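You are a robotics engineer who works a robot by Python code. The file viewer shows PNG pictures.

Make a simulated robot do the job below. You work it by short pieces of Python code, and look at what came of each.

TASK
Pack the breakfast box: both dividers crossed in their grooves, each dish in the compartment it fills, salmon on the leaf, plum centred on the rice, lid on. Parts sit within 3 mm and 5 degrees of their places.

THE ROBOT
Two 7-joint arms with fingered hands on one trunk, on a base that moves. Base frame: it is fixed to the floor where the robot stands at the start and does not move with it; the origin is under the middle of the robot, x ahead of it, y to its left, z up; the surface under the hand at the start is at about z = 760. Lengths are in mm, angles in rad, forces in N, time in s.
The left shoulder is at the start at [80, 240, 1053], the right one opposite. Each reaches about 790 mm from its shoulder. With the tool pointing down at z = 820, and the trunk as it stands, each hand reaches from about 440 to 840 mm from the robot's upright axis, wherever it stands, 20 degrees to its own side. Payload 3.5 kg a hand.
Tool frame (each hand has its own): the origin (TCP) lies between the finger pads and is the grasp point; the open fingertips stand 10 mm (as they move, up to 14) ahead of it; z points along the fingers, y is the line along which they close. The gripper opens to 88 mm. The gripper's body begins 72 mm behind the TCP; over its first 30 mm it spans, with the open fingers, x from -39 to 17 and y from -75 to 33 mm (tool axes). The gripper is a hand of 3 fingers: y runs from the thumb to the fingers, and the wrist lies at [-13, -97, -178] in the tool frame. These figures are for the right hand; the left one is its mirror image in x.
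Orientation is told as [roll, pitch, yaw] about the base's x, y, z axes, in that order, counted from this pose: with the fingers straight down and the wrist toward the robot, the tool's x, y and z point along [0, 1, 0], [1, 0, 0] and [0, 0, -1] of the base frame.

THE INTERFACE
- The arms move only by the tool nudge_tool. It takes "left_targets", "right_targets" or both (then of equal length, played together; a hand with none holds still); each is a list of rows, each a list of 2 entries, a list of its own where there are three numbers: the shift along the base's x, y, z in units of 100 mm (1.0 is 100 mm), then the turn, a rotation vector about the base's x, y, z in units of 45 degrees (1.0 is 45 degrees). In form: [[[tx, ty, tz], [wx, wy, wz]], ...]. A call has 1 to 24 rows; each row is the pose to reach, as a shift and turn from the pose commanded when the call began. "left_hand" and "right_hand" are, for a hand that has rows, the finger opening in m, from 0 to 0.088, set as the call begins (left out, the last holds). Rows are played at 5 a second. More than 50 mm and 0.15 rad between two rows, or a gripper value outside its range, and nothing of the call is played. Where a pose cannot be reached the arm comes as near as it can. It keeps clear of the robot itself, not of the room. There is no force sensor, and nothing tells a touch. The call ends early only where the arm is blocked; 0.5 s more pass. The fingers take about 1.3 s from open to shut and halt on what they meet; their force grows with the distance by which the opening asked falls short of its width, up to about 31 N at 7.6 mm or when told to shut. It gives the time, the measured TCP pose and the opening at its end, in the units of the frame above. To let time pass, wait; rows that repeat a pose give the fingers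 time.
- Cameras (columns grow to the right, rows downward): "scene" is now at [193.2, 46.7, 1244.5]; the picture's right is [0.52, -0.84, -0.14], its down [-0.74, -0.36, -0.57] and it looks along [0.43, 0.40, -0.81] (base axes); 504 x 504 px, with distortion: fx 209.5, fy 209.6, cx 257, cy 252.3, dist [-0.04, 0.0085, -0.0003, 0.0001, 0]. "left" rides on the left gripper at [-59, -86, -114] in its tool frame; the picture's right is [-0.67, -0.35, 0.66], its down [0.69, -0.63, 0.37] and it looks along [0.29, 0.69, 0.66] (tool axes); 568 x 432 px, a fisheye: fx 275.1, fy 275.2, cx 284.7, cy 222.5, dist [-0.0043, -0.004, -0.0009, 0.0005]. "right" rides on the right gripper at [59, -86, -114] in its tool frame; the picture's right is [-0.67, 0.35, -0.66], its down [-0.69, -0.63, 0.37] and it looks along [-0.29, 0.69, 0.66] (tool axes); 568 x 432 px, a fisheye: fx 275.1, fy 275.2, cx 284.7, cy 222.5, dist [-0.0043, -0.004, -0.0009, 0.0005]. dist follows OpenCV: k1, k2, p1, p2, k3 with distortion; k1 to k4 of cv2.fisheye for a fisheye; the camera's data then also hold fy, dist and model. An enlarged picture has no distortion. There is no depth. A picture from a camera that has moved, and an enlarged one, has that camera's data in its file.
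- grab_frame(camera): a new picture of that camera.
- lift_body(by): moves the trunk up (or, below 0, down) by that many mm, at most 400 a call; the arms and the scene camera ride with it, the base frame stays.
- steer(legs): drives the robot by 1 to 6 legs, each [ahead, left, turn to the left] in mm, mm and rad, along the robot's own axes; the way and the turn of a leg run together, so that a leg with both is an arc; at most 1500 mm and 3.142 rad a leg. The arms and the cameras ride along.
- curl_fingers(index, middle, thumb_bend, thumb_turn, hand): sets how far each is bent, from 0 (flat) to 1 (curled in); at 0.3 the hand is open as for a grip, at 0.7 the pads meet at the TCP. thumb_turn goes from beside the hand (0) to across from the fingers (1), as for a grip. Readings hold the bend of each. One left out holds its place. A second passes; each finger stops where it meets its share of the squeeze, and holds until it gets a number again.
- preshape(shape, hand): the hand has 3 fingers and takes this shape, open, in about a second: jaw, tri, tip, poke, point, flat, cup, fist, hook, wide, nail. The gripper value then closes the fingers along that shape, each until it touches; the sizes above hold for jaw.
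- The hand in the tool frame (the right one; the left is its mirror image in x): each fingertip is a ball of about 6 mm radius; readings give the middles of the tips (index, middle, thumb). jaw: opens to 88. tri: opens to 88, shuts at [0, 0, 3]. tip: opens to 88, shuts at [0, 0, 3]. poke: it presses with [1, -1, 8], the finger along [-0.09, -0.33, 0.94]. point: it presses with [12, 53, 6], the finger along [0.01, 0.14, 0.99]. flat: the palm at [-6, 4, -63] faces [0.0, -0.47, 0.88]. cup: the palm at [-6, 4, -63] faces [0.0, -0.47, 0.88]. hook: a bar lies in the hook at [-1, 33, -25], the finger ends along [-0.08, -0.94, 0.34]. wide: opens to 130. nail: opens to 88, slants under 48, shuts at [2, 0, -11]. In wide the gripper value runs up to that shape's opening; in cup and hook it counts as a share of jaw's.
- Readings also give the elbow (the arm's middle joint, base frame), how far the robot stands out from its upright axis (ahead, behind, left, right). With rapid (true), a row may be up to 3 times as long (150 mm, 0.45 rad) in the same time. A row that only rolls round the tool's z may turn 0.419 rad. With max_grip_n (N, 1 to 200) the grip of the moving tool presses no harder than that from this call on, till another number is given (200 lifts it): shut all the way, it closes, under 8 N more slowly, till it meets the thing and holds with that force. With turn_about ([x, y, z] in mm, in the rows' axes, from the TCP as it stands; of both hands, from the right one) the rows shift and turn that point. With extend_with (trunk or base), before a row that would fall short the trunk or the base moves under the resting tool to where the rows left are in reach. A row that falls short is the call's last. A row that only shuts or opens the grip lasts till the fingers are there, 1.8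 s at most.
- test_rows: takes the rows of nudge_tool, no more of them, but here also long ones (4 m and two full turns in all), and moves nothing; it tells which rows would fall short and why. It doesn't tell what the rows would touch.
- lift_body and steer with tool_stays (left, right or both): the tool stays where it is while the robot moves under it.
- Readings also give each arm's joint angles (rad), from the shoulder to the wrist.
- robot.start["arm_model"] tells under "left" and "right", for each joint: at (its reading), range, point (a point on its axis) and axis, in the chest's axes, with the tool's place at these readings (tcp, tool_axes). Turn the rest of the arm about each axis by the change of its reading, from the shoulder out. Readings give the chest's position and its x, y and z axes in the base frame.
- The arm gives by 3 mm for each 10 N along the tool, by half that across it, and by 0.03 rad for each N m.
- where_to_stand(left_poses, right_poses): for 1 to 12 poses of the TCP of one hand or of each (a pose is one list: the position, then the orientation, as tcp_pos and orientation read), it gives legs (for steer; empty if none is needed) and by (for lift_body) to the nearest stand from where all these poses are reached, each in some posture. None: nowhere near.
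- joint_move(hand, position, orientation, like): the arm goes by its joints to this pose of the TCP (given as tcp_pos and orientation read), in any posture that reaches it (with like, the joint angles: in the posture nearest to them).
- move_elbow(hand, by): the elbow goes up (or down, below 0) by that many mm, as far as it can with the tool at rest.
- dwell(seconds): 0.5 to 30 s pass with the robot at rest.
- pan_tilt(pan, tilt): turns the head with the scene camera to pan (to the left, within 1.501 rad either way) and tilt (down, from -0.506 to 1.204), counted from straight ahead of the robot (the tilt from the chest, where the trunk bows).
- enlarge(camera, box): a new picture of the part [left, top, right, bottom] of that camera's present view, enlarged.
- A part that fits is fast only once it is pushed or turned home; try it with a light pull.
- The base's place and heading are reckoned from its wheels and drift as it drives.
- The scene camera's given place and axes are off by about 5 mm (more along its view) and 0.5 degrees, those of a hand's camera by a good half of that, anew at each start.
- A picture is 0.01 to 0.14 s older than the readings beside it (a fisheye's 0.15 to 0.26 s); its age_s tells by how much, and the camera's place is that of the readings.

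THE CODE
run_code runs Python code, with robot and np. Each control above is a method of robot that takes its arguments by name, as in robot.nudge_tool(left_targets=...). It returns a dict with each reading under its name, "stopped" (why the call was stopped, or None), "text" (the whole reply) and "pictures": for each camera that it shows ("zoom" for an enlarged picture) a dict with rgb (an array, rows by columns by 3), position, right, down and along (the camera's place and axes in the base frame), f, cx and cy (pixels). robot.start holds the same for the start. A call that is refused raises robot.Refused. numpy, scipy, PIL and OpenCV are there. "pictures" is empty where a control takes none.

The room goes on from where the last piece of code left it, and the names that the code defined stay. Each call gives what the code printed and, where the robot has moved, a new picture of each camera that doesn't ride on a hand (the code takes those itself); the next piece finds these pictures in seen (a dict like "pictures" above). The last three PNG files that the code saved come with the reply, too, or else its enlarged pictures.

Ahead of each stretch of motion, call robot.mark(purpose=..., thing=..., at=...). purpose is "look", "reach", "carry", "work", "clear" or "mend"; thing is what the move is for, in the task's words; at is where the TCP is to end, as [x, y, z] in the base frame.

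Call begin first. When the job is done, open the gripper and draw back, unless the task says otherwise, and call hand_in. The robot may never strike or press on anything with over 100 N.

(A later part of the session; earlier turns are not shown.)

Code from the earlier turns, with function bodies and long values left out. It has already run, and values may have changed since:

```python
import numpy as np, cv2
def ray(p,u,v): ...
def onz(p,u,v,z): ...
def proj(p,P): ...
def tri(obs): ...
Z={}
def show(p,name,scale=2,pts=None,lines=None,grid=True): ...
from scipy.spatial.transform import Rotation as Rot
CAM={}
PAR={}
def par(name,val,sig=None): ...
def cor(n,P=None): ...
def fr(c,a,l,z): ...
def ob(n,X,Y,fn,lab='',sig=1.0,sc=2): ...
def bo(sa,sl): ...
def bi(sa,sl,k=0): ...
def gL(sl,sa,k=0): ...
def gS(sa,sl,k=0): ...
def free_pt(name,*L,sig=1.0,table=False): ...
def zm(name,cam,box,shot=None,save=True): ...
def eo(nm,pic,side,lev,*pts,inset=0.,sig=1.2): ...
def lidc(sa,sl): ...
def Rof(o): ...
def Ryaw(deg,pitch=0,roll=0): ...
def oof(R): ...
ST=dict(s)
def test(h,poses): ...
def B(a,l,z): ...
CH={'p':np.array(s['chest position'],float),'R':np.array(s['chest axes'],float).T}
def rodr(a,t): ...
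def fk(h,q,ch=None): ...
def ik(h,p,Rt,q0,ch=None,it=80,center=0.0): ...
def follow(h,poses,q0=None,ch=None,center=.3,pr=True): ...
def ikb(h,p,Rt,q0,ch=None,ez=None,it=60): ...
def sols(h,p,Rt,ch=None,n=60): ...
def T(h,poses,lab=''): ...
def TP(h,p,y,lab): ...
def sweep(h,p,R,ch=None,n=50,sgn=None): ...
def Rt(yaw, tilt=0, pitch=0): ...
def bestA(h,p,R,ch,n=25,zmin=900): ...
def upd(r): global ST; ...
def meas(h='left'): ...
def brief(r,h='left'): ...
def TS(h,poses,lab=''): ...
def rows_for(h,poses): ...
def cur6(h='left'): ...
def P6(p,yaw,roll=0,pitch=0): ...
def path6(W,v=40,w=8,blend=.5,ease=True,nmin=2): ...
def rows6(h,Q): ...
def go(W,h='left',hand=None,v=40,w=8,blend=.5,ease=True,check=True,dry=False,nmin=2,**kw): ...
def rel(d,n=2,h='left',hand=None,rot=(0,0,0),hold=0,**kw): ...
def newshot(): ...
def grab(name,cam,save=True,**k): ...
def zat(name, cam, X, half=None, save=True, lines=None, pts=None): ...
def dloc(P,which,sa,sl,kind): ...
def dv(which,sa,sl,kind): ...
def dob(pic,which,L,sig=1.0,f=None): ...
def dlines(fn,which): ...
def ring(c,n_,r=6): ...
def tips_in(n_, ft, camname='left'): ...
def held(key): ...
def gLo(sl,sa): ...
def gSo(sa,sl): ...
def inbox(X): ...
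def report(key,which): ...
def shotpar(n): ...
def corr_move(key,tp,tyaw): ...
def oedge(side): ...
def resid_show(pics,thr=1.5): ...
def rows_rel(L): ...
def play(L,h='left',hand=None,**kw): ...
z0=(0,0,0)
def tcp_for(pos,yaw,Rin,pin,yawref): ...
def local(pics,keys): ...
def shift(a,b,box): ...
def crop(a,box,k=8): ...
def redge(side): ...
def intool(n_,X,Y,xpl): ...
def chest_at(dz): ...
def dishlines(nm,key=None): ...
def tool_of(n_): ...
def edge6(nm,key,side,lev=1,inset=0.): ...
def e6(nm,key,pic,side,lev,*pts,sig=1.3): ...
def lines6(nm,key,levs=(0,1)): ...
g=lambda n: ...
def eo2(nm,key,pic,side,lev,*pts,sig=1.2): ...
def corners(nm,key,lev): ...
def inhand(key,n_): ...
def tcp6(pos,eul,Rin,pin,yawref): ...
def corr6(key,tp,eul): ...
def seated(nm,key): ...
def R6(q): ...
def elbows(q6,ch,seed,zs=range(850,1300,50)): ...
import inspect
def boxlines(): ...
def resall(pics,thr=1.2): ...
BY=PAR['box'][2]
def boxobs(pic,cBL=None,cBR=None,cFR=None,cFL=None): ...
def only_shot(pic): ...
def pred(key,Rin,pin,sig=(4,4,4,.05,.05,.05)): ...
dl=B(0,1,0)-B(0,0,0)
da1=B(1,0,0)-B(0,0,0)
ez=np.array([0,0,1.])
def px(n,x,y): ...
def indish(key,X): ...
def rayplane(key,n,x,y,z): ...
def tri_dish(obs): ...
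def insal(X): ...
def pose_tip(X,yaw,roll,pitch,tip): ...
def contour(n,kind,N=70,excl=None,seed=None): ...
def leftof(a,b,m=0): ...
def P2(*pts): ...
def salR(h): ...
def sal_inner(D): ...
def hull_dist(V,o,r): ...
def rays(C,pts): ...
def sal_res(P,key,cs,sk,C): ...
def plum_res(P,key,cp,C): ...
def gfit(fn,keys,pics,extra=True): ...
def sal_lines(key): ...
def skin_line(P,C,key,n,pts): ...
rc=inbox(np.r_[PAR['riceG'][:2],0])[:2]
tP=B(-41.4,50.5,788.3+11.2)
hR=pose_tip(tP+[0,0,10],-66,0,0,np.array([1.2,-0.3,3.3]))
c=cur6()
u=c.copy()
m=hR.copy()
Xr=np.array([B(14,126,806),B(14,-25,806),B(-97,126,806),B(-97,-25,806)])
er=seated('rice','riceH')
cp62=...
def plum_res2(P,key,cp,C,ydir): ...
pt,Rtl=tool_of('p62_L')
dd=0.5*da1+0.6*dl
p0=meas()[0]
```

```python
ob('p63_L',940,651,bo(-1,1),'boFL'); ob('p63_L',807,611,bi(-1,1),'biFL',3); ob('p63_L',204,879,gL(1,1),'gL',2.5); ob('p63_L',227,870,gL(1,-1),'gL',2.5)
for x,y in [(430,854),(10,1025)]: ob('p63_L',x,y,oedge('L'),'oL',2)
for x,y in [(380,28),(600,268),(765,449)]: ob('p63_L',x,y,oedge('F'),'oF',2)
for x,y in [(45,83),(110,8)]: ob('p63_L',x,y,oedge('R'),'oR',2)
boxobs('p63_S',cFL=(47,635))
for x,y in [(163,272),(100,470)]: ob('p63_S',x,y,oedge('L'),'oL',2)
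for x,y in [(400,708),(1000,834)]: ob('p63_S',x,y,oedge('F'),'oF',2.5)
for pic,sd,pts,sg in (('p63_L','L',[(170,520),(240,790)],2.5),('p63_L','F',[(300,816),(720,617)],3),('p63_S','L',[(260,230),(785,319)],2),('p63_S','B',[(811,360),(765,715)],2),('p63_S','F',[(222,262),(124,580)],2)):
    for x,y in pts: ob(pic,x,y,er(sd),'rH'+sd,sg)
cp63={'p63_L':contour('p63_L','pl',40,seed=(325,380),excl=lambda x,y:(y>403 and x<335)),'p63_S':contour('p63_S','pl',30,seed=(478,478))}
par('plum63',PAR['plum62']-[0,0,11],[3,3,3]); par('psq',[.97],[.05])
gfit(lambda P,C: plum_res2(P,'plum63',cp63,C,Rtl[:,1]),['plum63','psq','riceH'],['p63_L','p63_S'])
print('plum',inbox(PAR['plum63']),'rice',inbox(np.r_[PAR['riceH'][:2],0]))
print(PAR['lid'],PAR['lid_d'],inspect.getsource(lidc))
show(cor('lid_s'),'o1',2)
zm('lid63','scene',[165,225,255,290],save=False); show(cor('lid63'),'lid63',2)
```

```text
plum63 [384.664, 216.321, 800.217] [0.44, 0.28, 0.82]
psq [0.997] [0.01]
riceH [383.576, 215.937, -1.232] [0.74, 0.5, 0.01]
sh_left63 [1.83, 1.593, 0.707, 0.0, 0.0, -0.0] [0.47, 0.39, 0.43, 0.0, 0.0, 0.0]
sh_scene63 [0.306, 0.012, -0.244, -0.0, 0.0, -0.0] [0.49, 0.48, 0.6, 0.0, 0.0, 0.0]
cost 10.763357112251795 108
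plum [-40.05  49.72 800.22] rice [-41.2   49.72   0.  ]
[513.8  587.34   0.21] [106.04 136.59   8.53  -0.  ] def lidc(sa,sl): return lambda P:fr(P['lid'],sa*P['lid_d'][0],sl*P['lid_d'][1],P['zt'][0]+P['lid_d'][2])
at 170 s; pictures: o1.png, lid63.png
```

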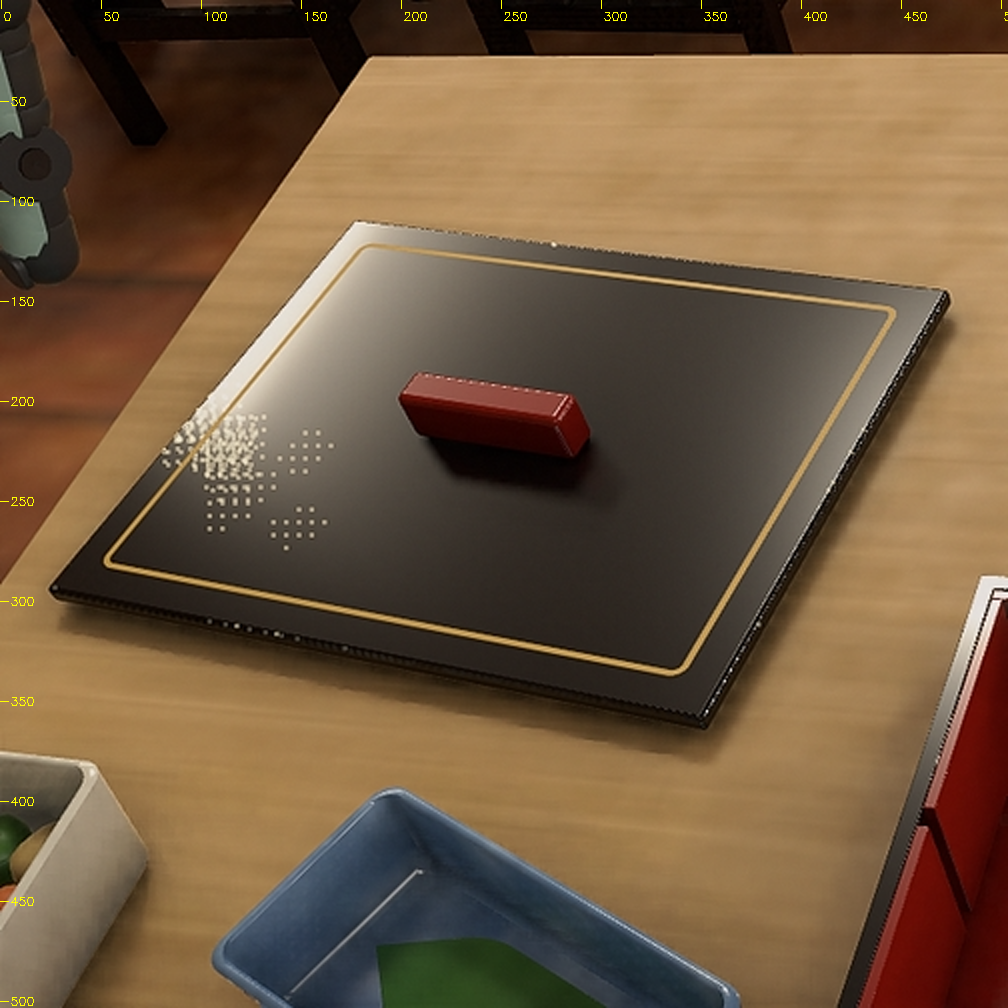

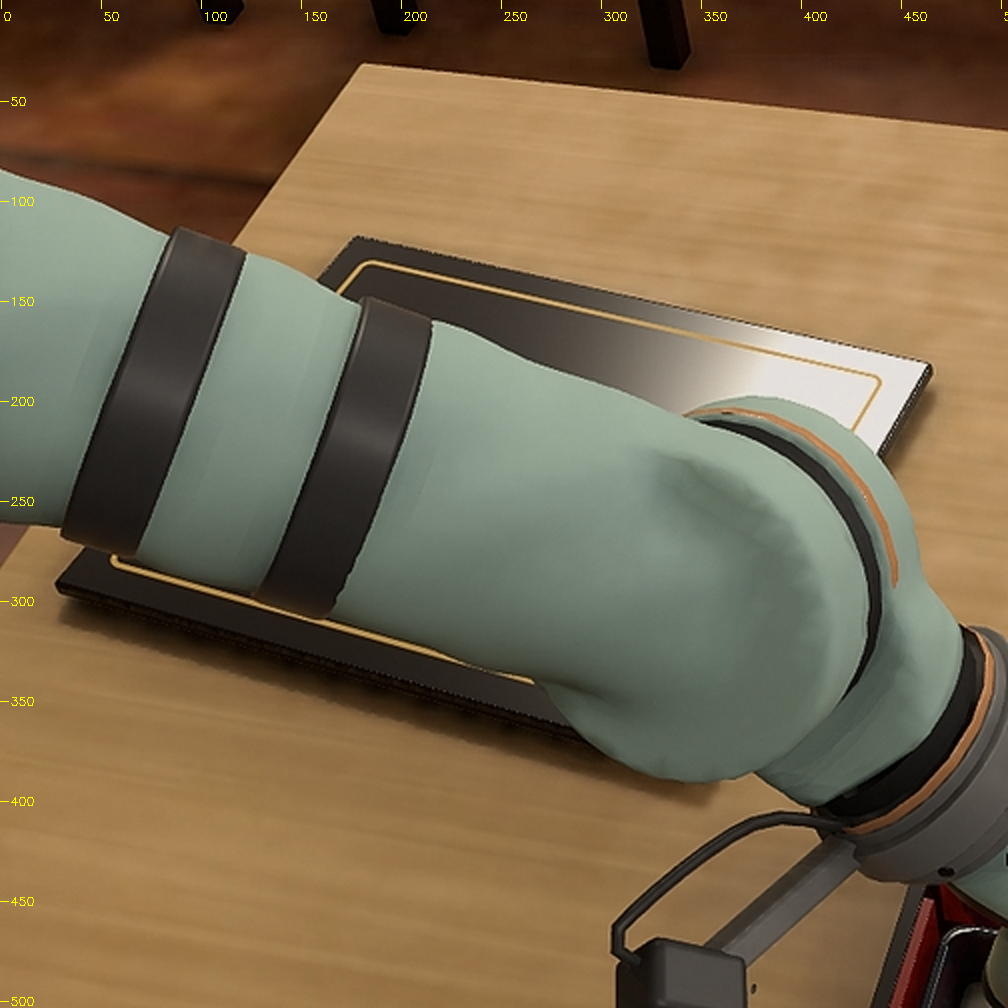

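```python
cl=PAR['lid']; gL_=pose_tip(np.r_[cl[:2],777.0],np.degrees(cl[2]),0,-3,np.array([1.0,0,2.7])); print(gL_)
c=cur6(); hL=gL_.copy(); hL[2]+=28; a=c+(hL-c)*.15; a[2]=852; b=c+(hL-c)*.85; b[2]=845
elbows(gL_,CH,ST['left_joint angles'],zs=range(850,1250,50))
robot.mark(purpose='reach',thing='lid',at=gL_[:3].round().tolist())
r=go([a,b,hL],v=45,w=8,blend=[(.9,.3),(.3,.9)],hand=32); newshot(); print(ST['left_fingertips'])
Xh=np.array([fr(cl,a_,l_,z_) for a_,l_,z_ in [(-30,-45,767),(-30,45,767),(30,-45,800),(30,45,800)]])
zat('l64_L','left',Xh); grab('L64','left'); zm('l64_S','scene',[165,215,255,305],save=False); show(cor('l64_S'),'l64_S',2)
```

```text
[513.87 586.33 779.7    0.    -3.    12.11]
    [ 0.47  0.62  0.45  0.84  0.93 -1.   -0.23] [ 176.  412. 1000.] marg 0.81
    [ 0.45  0.95 -0.32  0.84  1.38 -0.67 -0.01] [ 160.  468. 1050.] marg 0.80
    [ 0.63  1.14 -1.    0.85  1.78 -0.38 -0.02] [ 178.  487. 1100.] marg 0.81
12 rows; err [ 0.43 -0.13  0.6  -0.17 -0.09 -0.19]
t 173.0 stopped None pos [514.3, 586.2, 808.3] ori [-0.17 -3.09 11.92] open 31.6 q [0.778, 1.278, -1.332, 0.99, 1.904, -0.267, 0.045] elb [181.4, 499.0, 1144.5] chest [-5.2, 1.1, 1212.6] base [1.5, -4.9, -0.001]
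[[-4.9, 22.9, 2.1], [10.0, 22.0, 2.7], [0.0, -23.0, 3.2]]
at 173 s; pictures: scene, l64_L.png, L64.png, l64_S.png
```

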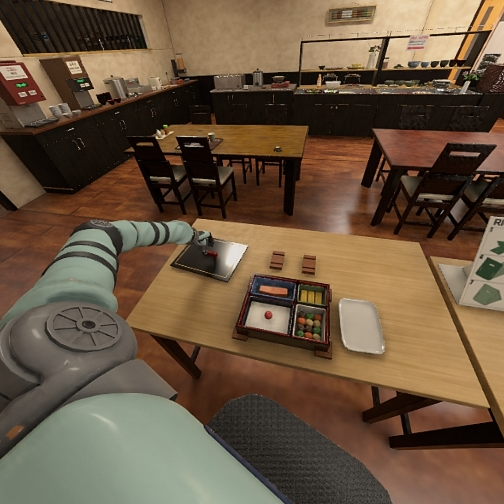

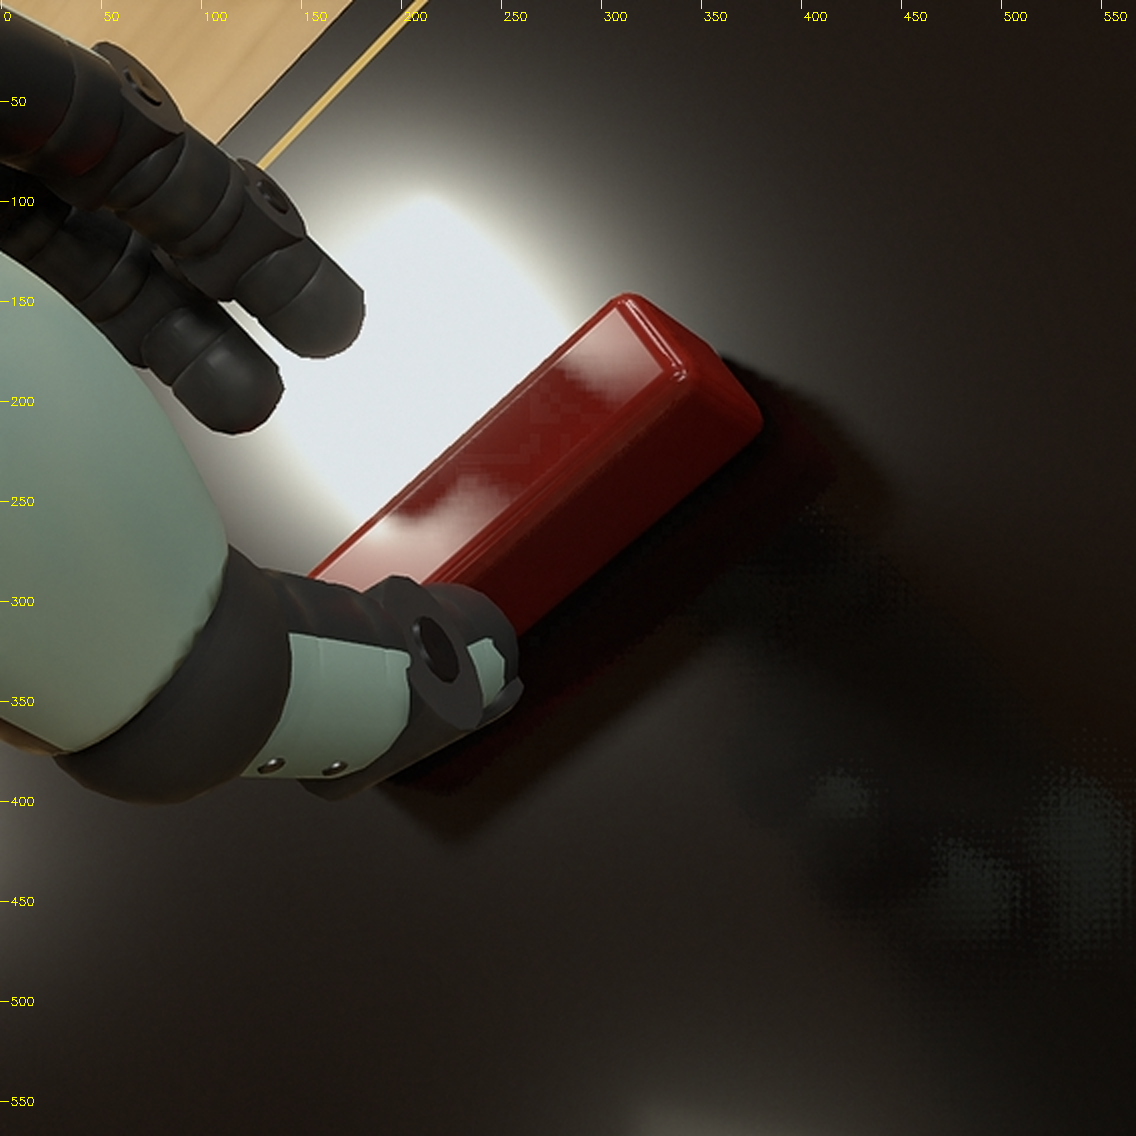

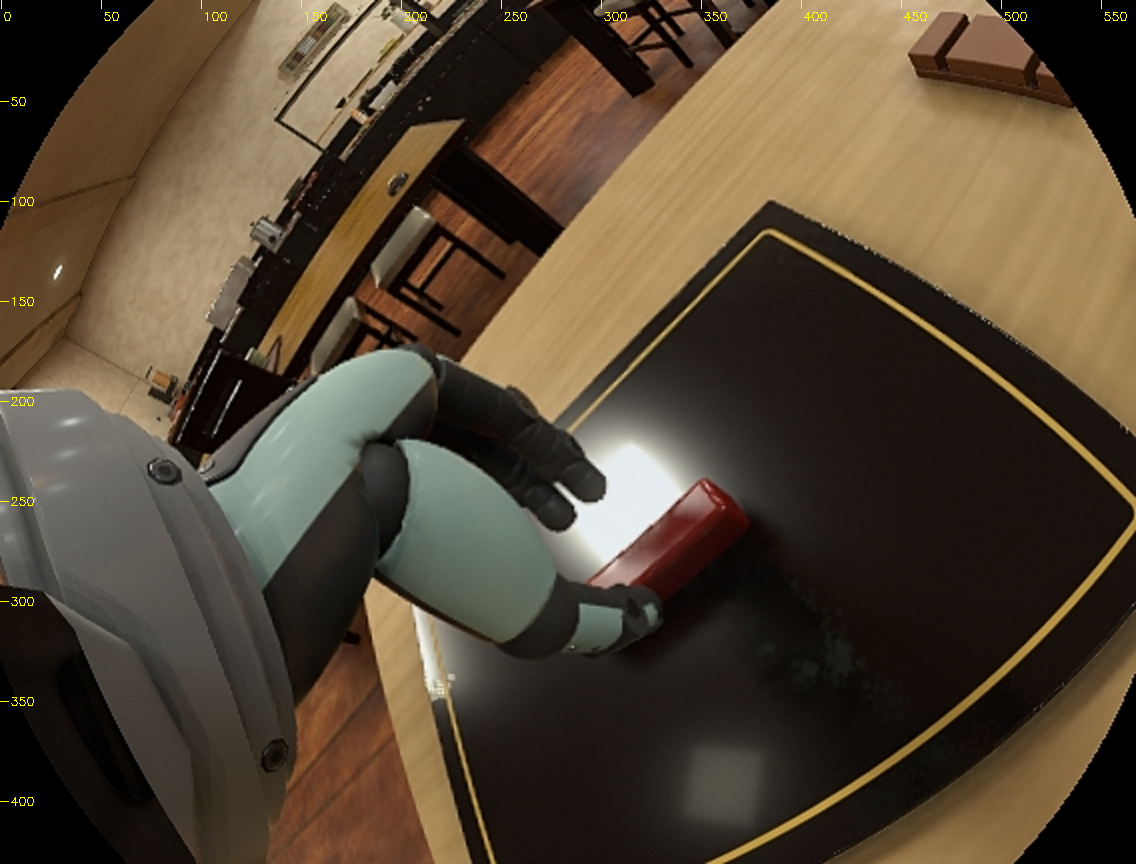

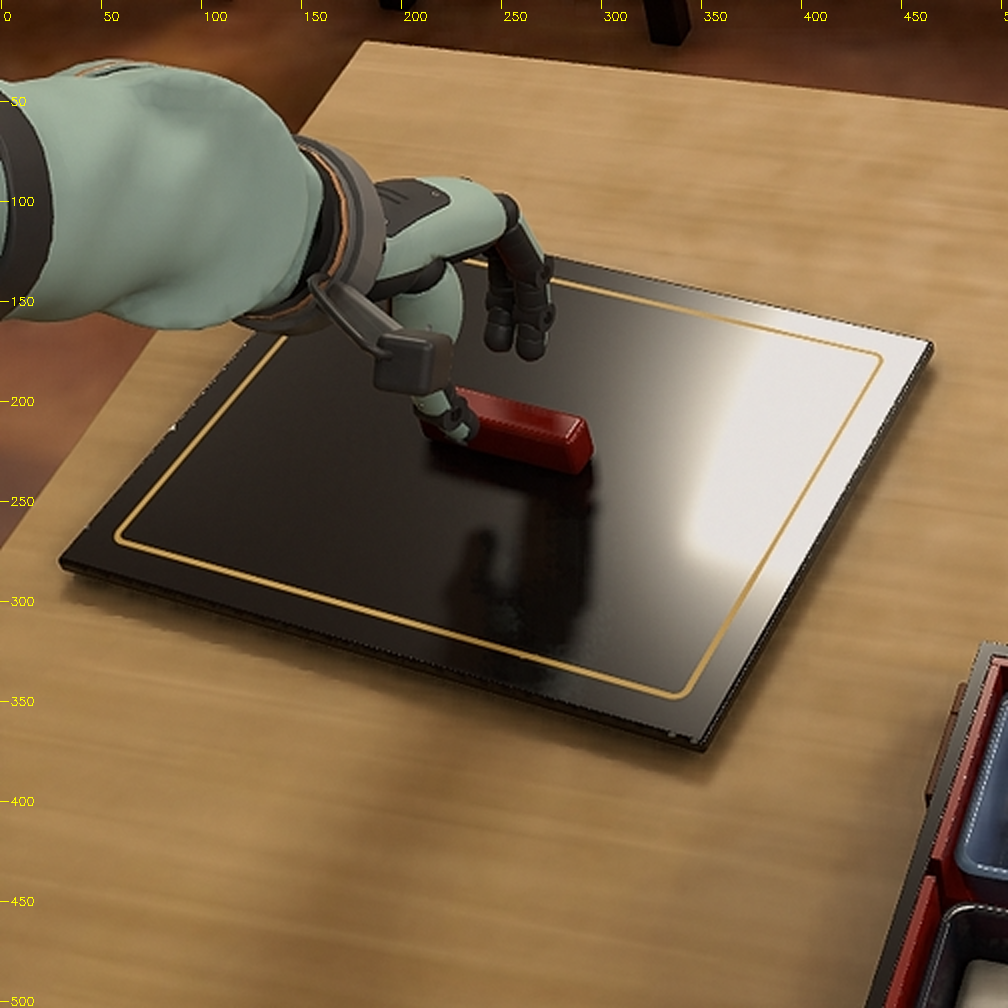

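```python
def lidR(h): return Rot.from_euler('ZYX',h[3:]).as_matrix()
def gold_seg(P,key,side):
    h=P[key]; ga,gl=P['gold']; e={'B':((ga,gl),(ga,-gl)),'F':((-ga,gl),(-ga,-gl)),'L':((ga,gl),(-ga,gl)),'R':((ga,-gl),(-ga,-gl))}[side]
    return [h[:3]+lidR(h)@np.array([*x,0]) for x in e]
def find_gold(n,key,N=14,W=9,thr=25):
    im=Z[n]['rgb'].astype(np.float32); G=(im[...,0]-im[...,2]); C=cor(n); H_,W_=G.shape; out=[]
    for sd in 'BFLR':
        A,Bq=gold_seg(PAR,key,sd)
        for t in np.linspace(.05,.95,N):
            X=A+(Bq-A)*t
            if (X-C['position'])@C['along']<5: continue
            q=proj(C,np.array([X,X+(Bq-A)*.004])); dq=q[1]-q[0]; dq/=np.linalg.norm(dq); nr=np.array([-dq[1],dq[0]])
            ts=np.arange(-W,W+.01,.25); pts=(q[0]+ts[:,None]*nr).astype(np.float32)
            if pts[:,0].min()<1 or pts[:,1].min()<1 or pts[:,0].max()>W_-2 or pts[:,1].max()>H_-2: continue
            v=cv2.remap(G,pts[None,:,0],pts[None,:,1],cv2.INTER_LINEAR)[0]
            # ridge with low surroundings on both sides
            best=None
            for i in np.argsort(-v)[:40]:
                lo=i
                while lo>0 and v[lo]>v[i]*.45: lo-=1
                hi=i
                while hi<len(v)-1 and v[hi]>v[i]*.45: hi+=1
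                if lo>0 and hi<len(v)-1 and v[i]>thr and v[i]>=v[lo:hi+1].max()-1e-6: best=(lo,hi,i); break
            if best is None: continue
            lo,hi,i=best; wv=v[lo:hi+1]-v[i]*.45; wv[wv<0]=0; out.append((sd,q[0]+nr*(ts[lo:hi+1]*wv).sum()/wv.sum()))
    return out
def line_res(o,r,A,Bq):
    dv=Bq-A; nn=np.cross(r,dv); return (A-o)@nn/np.linalg.norm(nn)
def gold_res(P,key,GD,C):
    out=[]
    for n,L in GD.items():
        segs={sd:gold_seg(P,key,sd) for sd in 'BFLR'}
        for sd,q in L:
            o,r=ray(C(n),*q); out.append(line_res(o,r,*segs[sd])/(0.45 if CAM[n]=='left' else 0.6))
    return out
def box_V(ha,hl,z0_,z1_,r): return np.array([(sa*(ha-r),sl*(hl-r),z) for sa in(1,-1) for sl in (1,-1) for z in (z0_+r,z1_-r)])
def sil_res(P,key,D,C,which):
    h=P[key]; R=lidR(h); out=[]
    if which=='plate': p=P['plate']; rr=1.; V=box_V(p[0],p[1],-p[2],0,rr)
    else: p=P['handle']; rr=p[3]; V=box_V(p[0],p[1],-0.3,p[2],rr)
    V=V@R.T+h[:3]
    for n,pts in D.items(): out+=[(hull_dist(V,o,r)-rr)/0.5 for o,r in rays(C(n),pts)]
    return out
par('lid6',[*cl[:2],767,cl[2],0,0],[5,5,3,.05,.002,.002]); par('gold',[94,124.5],[5,5]); par('plate',[107,137,5],[3,3,2]); par('handle',[7,34,17,2],[3,4,4,.7])
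a_=onz(*px('l64_S',114,541),767); b_=onz(*px('l64_S',683,701),767); c_=onz(*px('l64_S',884,353),767)
print(np.linalg.norm(a_-b_)/2,np.linalg.norm(b_-c_)/2); PAR['gold'][:]=np.linalg.norm(b_-c_)/2,np.linalg.norm(a_-b_)/2
GD={n:find_gold(n,'lid6',W=6) for n in ('l64_S','L64','lid_s')}; print({n:len(v) for n,v in GD.items()})
PL={'l64_S':P2((600,265),(900,334),(150,443),(75,542),(100,580),(400,665),(680,746),(740,697),(850,492),(925,365)),'lid_s':P2((400,227),(900,285),(100,530),(300,286),(100,606),(650,718),(740,668),(900,389)),'L64':P2((600,376),(750,222),(810,218),(1000,328),(1120,422),(900,830),(1040,712),(435,720),(468,850))}
HD={'l64_L':P2((320,564),(450,446),(605,303),(625,293),(660,309),(720,357),(755,398),(762,425),(700,480),(530,628)),'l64_S':P2((470,389),(570,410),(588,430),(593,452),(575,473),(500,455)),'lid_s':P2((430,374),(560,392),(585,415),(589,440),(570,459),(480,445),(425,436),(401,398))}
gfit(lambda P,C: gold_res(P,'lid6',GD,C)+sil_res(P,'lid6',PL,C,'plate')+sil_res(P,'lid6',HD,C,'handle'),['lid6','gold','plate','handle'],['l64_S','L64','l64_L','lid_s'],extra=False)
def lid_lines(key):
    h=PAR[key]; R=lidR(h); out=[gold_seg(PAR,key,sd) for sd in 'BFLR']
    for (ha,hl),zs in ((PAR['plate'][:2],(0,-PAR['plate'][2])),(PAR['handle'][:2],(0,PAR['handle'][2]))):
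        for z in zs: out.append([h[:3]+R@np.array([sa*ha,sl*hl,z]) for sa,sl in((1,1),(1,-1),(-1,-1),(-1,1),(1,1))])
    return out
pt,Rtl=tool_of('L64'); print(pt,meas()[0],np.degrees(oof(Rtl)))
show(cor('l64_L'),'o1',2,lines=lid_lines('lid6')); show(cor('l64_S'),'o2',2,lines=lid_lines('lid6'))
zm('box64','scene',[228,262,340,374],save=False); show(cor('box64'),'box64',2)
```

```text
121.76469925421026 92.80753584050471
{'l64_S': 47, 'L64': 30, 'lid_s': 56}
lid6 [514.378, 589.093, 766.841, 0.213, 0.001, 0.002] [0.77, 0.93, 0.92, 0.0, 0.0, 0.0]
gold [92.105, 121.891] [0.21, 0.29]
plate [106.382, 136.406, 7.72] [0.34, 0.39, 0.51]
handle [7.134, 35.249, 20.328, 2.065] [0.38, 0.35, 0.51, 0.58]
sh_left64 [0.731, -0.398, 0.171, -0.0, 0.001, 0.001] [0.67, 0.67, 0.91, 0.0, 0.0, 0.0]
sh_scene0 [0.044, 0.06, -0.259, 0.0, -0.0, -0.001] [0.52, 0.52, 0.56, 0.0, 0.0, 0.0]
sh_scene64 [-0.304, -0.138, 0.166, 0.0, -0.0, -0.0] [0.55, 0.53, 0.57, 0.0, 0.0, 0.0]
cost 47.13935154320891 217
[514.09 587.09 808.13] [514.3 586.2 808.3] [-0.2  -3.08 11.78]
at 173 s; pictures: o1.png, o2.png, box64.png
```

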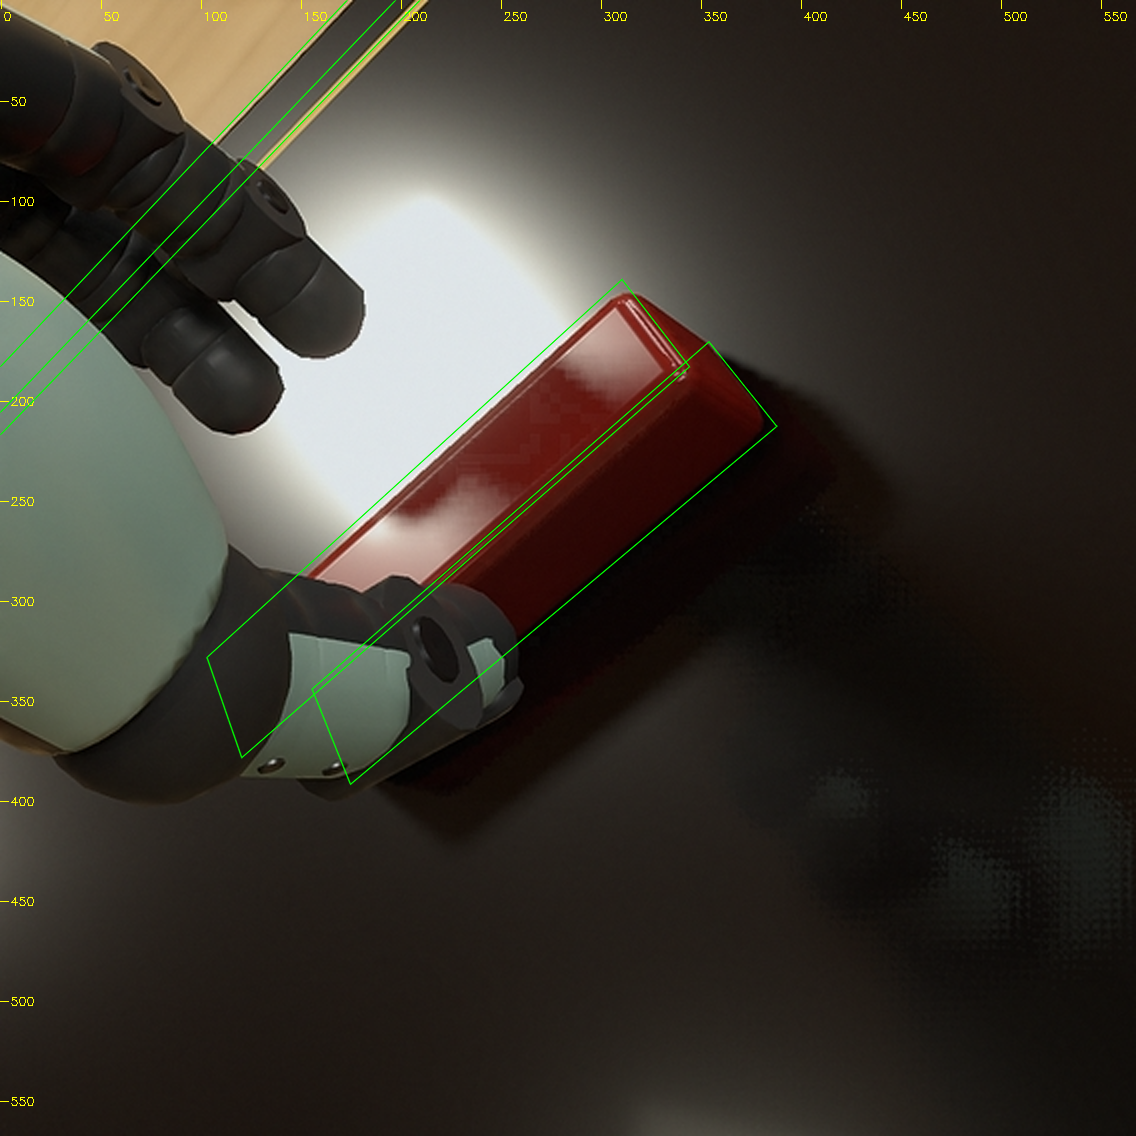

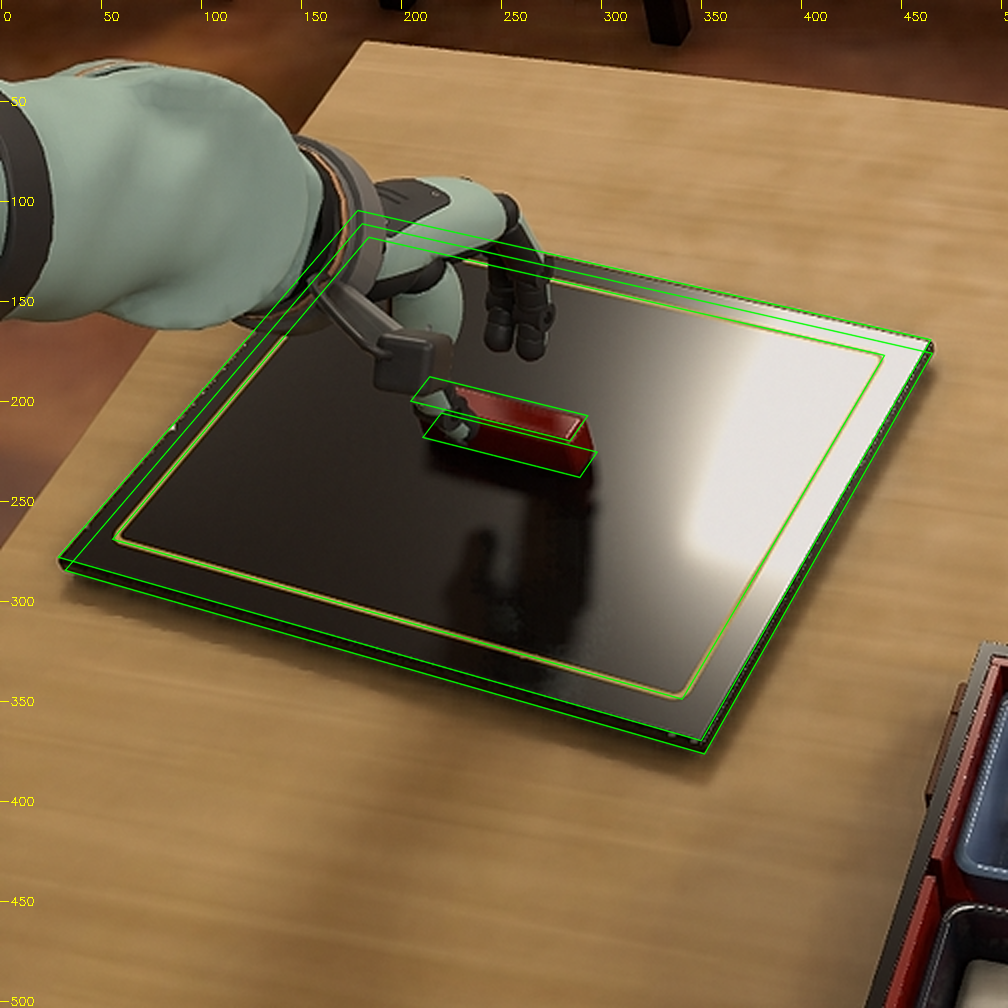

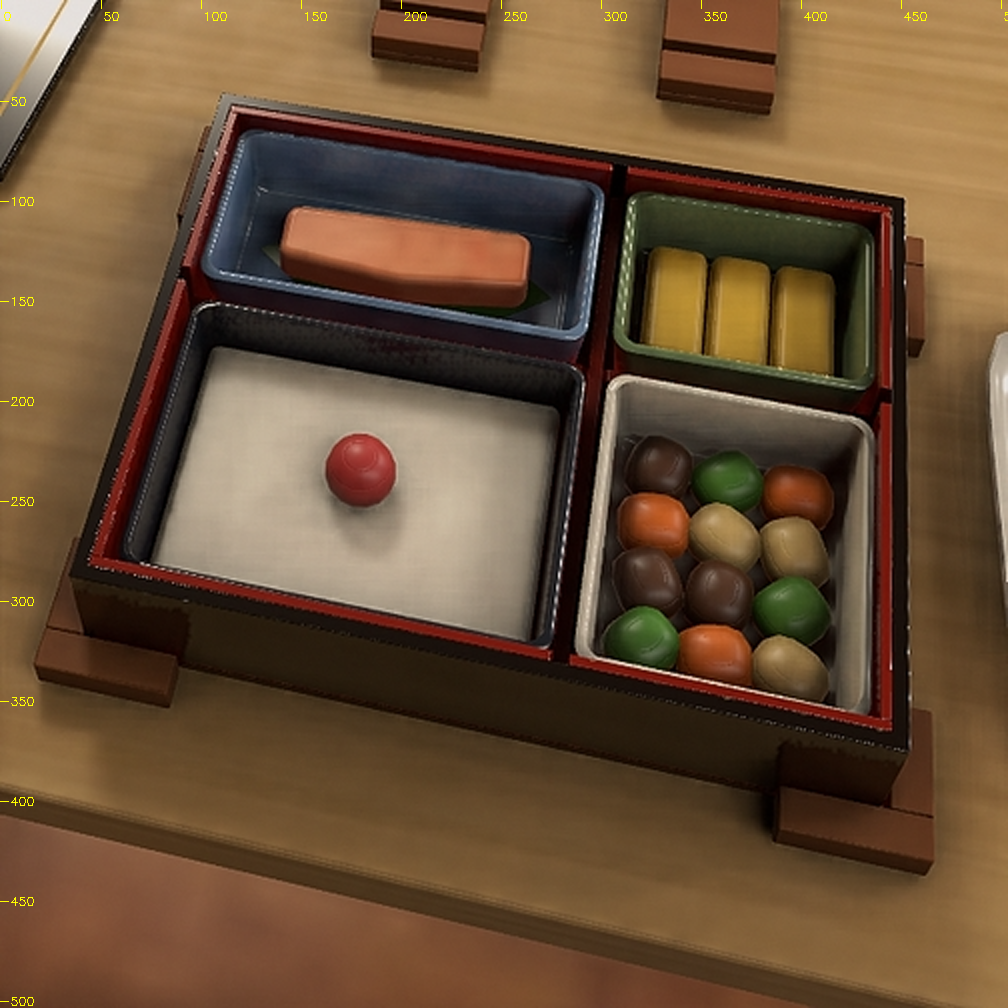

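```python
h=PAR['lid6']; tgt=np.r_[h[:2],h[2]+11]-Rtl@np.array([1.1,0,2.7]); d=tgt-pt; dy=np.degrees(h[3]-oof(Rtl)[2]); print(d,dy)
w=np.array([0.2,0,dy])
robot.mark(purpose='reach',thing='lid',at=tgt.round().tolist())
r=play([(np.r_[d[:2],d[2]*.35],w),(np.r_[d[:2],d[2]*.8],w),(d,w)])
r=play([([0,0,0],z0)]*4,hand=0,max_grip_n=200); print(ST['left_fingertips']); newshot()
zat('l65_L','left',Xh,lines=lid_lines('lid6')[4:]); zm('l65_S','scene',[165,215,255,305],save=False); show(cor('l65_S'),'l65_S',2,lines=lid_lines('lid6')[:4])
```

```text
[  0.37   0.9  -27.58] 0.415638682277699
t 174.1 stopped None pos [514.0, 586.9, 781.7] ori [-0.17 -3.04 12.38] open 31.2 q [0.75, 1.208, -1.307, 0.894, 2.004, -0.257, -0.086] elb [188.3, 492.4, 1123.8] chest [-3.9, 0.9, 1207.5] base [1.5, -4.9, -0.001]
t 175.8 stopped None pos [514.8, 586.8, 782.0] ori [-0.06 -3.38 12.2 ] open 6.9 q [0.752, 1.208, -1.314, 0.897, 1.995, -0.244, -0.08] elb [188.3, 492.4, 1123.8] chest [-3.7, 0.8, 1207.4] base [1.5, -4.9, -0.001]
[[-5.1, 9.6, 3.0], [11.9, 9.4, 3.1], [-0.6, -12.9, 1.8]]
at 176 s; pictures: scene, l65_L.png, l65_S.png
```

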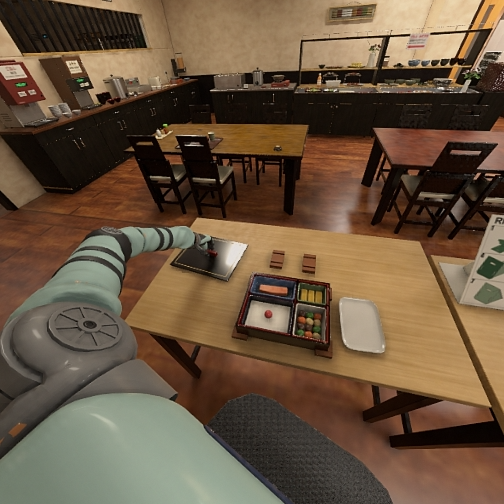

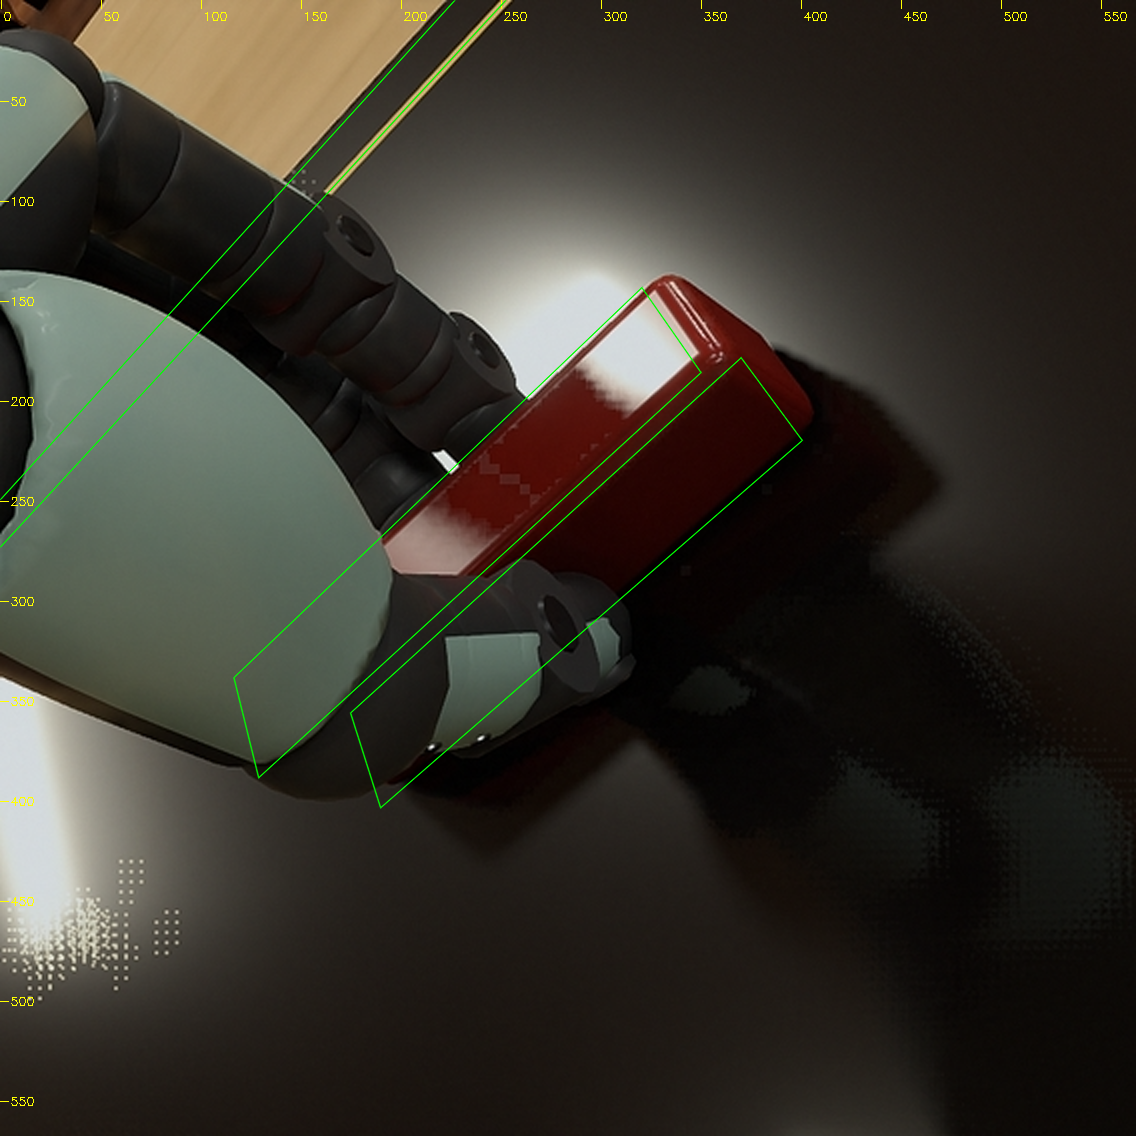

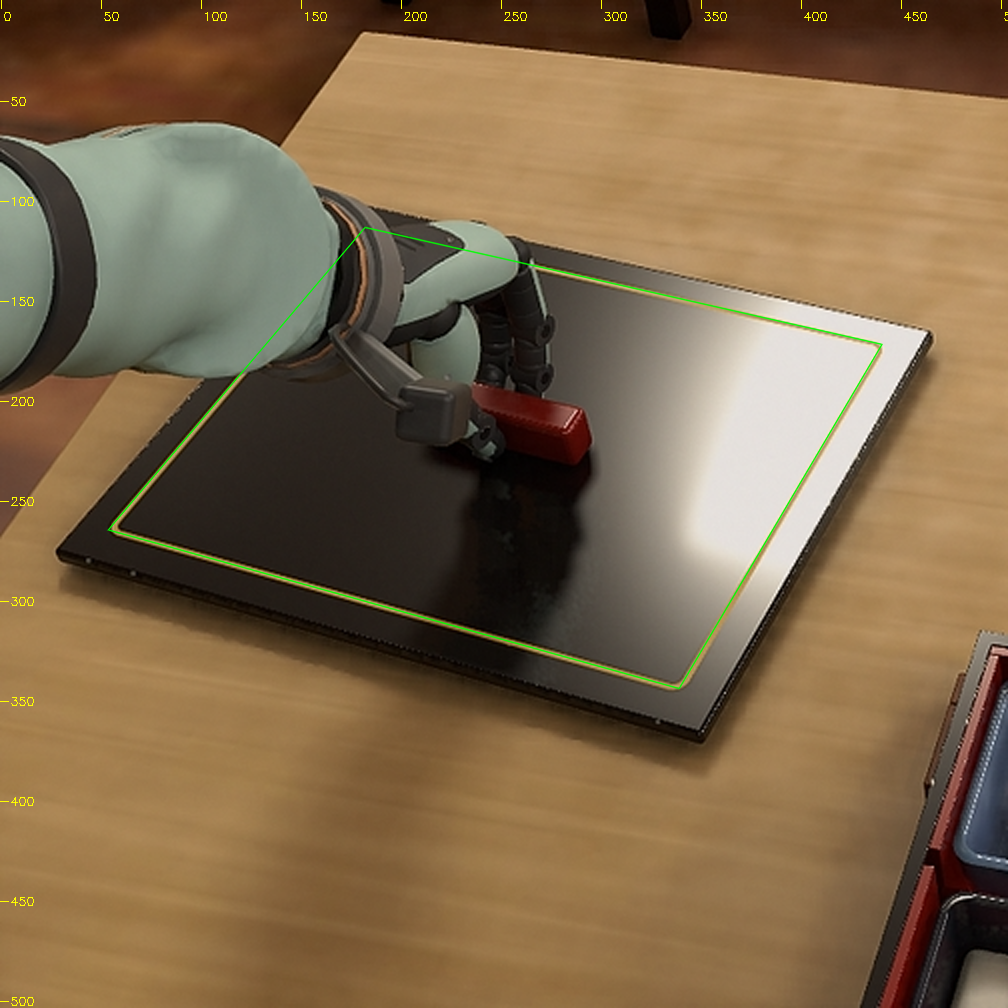

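```python
robot.mark(purpose='carry',thing='lid',at=[439,182,837])
r=play([([0,0,3],z0),([0,0,10],z0),([0,0,22],z0),([0,0,34],z0),([0,0,40],z0)]); print(ST['left_fingertips']); newshot()
par('lid66',PAR['lid6']+[0,0,40,0,0,0],[6,6,6,.08,.15,.15])
grab('L66','left',save=False); show(cor('L66'),'L66',2,lines=lid_lines('lid66')[:4])
zm('l66_S','scene',[160,205,260,305],save=False); show(cor('l66_S'),'l66_S',2,lines=lid_lines('lid66')[:4])
```

```text
t 177.2 stopped None pos [513.4, 587.5, 820.5] ori [ 0.06 -3.38 12.2 ] open 6.0 q [0.867, 1.337, -1.468, 1.061, 1.862, -0.227, 0.152] elb [182.3, 504.8, 1164.9] chest [-3.9, 1.6, 1206.7] base [1.5, -4.9, -0.001]
[[-4.9, 8.9, 4.2], [12.0, 8.7, 3.3], [-0.6, -12.9, 1.8]]
at 177 s; pictures: scene, L66.png, l66_S.png
```

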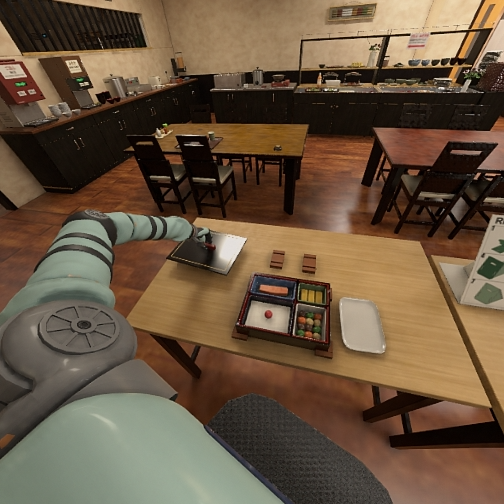

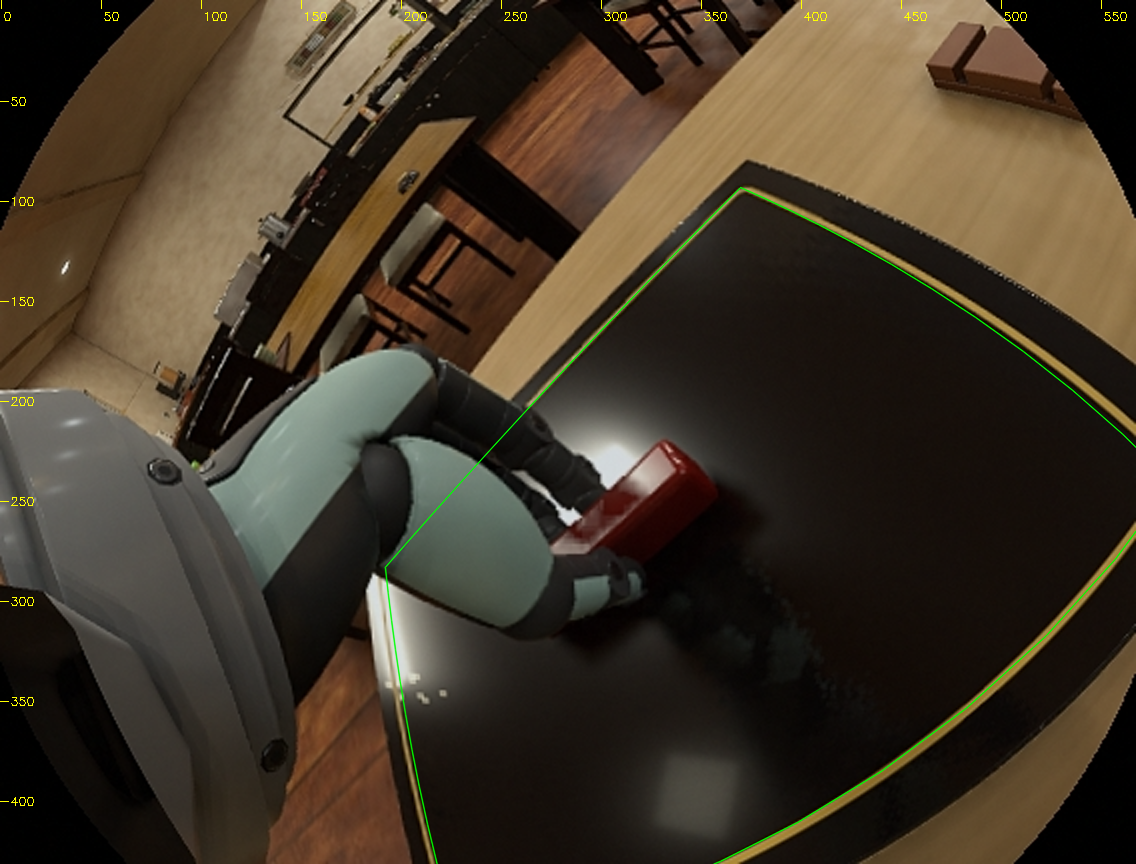

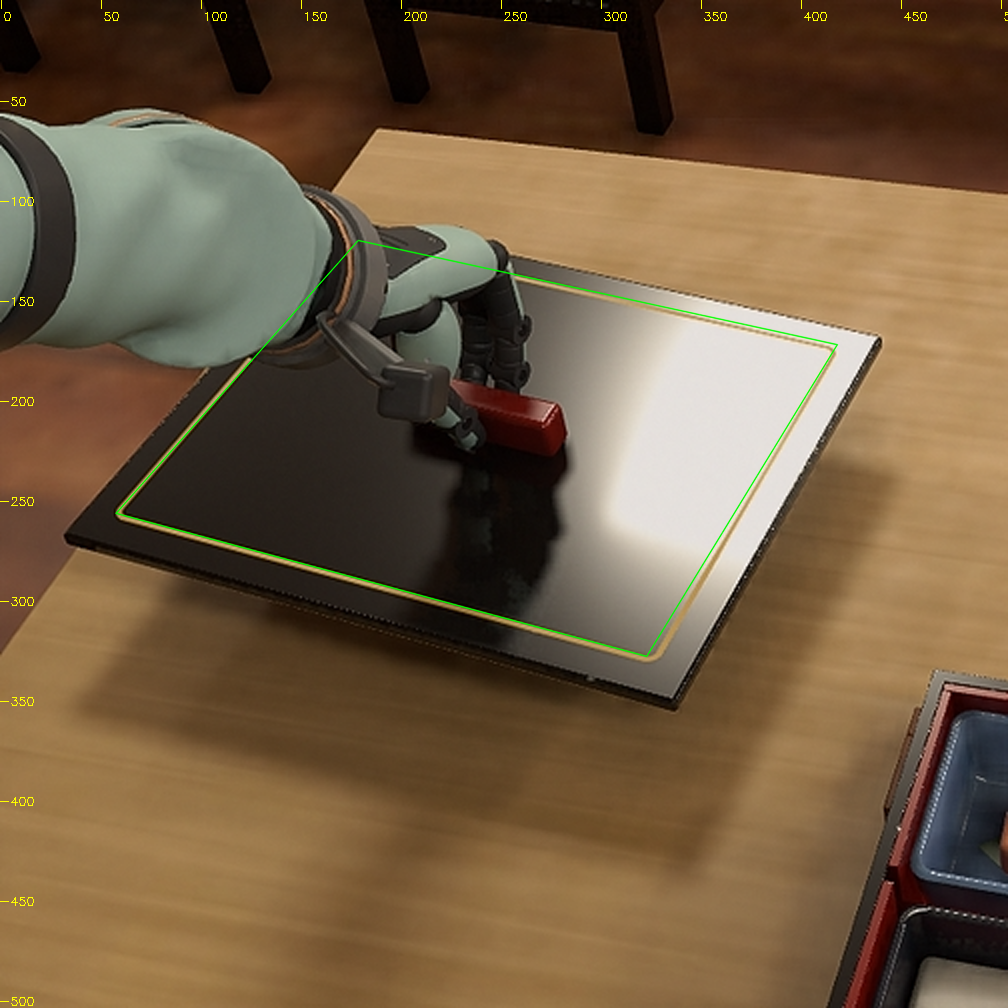

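```python
def fit_lid(key,pics,W=7,extra=False,more=None,keys=()):
    for it,Wd in enumerate((W,4)):
        GD={n:find_gold(n,key,W=Wd,N=10) for n in pics}
        if it==0: print({n:len(v) for n,v in GD.items()})
        gfit(lambda P,C: gold_res(P,key,GD,C)+(more(P,C) if more else []),[key]+list(keys),pics,extra=extra)
    print('deg',np.degrees(PAR[key][3:]))
fit_lid('lid66',['L66','l66_S'])
RinL,pinL=inhand('lid66','L66'); print('TCP in lid',-RinL.T@pinL)
zm('l66_A','scene',[163,250,185,272],save=False); show(cor('l66_A'),'l66_A',2,lines=lid_lines('lid66')[4:6])
zm('l66_B','scene',[212,258,238,284],save=False); show(cor('l66_B'),'l66_B',2)
```

```text
{'L66': 24, 'l66_S': 33}
lid66 [513.501, 587.204, 807.851, 0.227, 0.005, 0.023] [0.85, 0.81, 0.9, 0.0, 0.0, 0.0]
sh_left66 [0.132, 0.839, 0.809, -0.0, 0.001, -0.0] [0.78, 0.82, 0.94, 0.0, 0.0, 0.0]
sh_scene66 [0.195, -0.16, -0.285, 0.001, 0.0, 0.0] [0.57, 0.56, 0.6, 0.0, 0.0, 0.0]
cost 9.821879723614282 75
lid66 [513.56, 587.19, 807.724, 0.229, 0.004, 0.025] [0.86, 0.81, 0.9, 0.0, 0.0, 0.0]
sh_left66 [0.062, 0.874, 0.898, -0.001, 0.001, 0.0] [0.78, 0.82, 0.95, 0.0, 0.0, 0.0]
sh_scene66 [0.217, -0.141, -0.311, 0.001, 0.0, 0.0] [0.57, 0.56, 0.6, 0.0, 0.0, 0.0]
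cost 3.729486799685901 76
deg [13.1   0.21  1.42]
TCP in lid [ 0.1   0.76 13.31]
at 177 s; pictures: l66_A.png, l66_B.png
```

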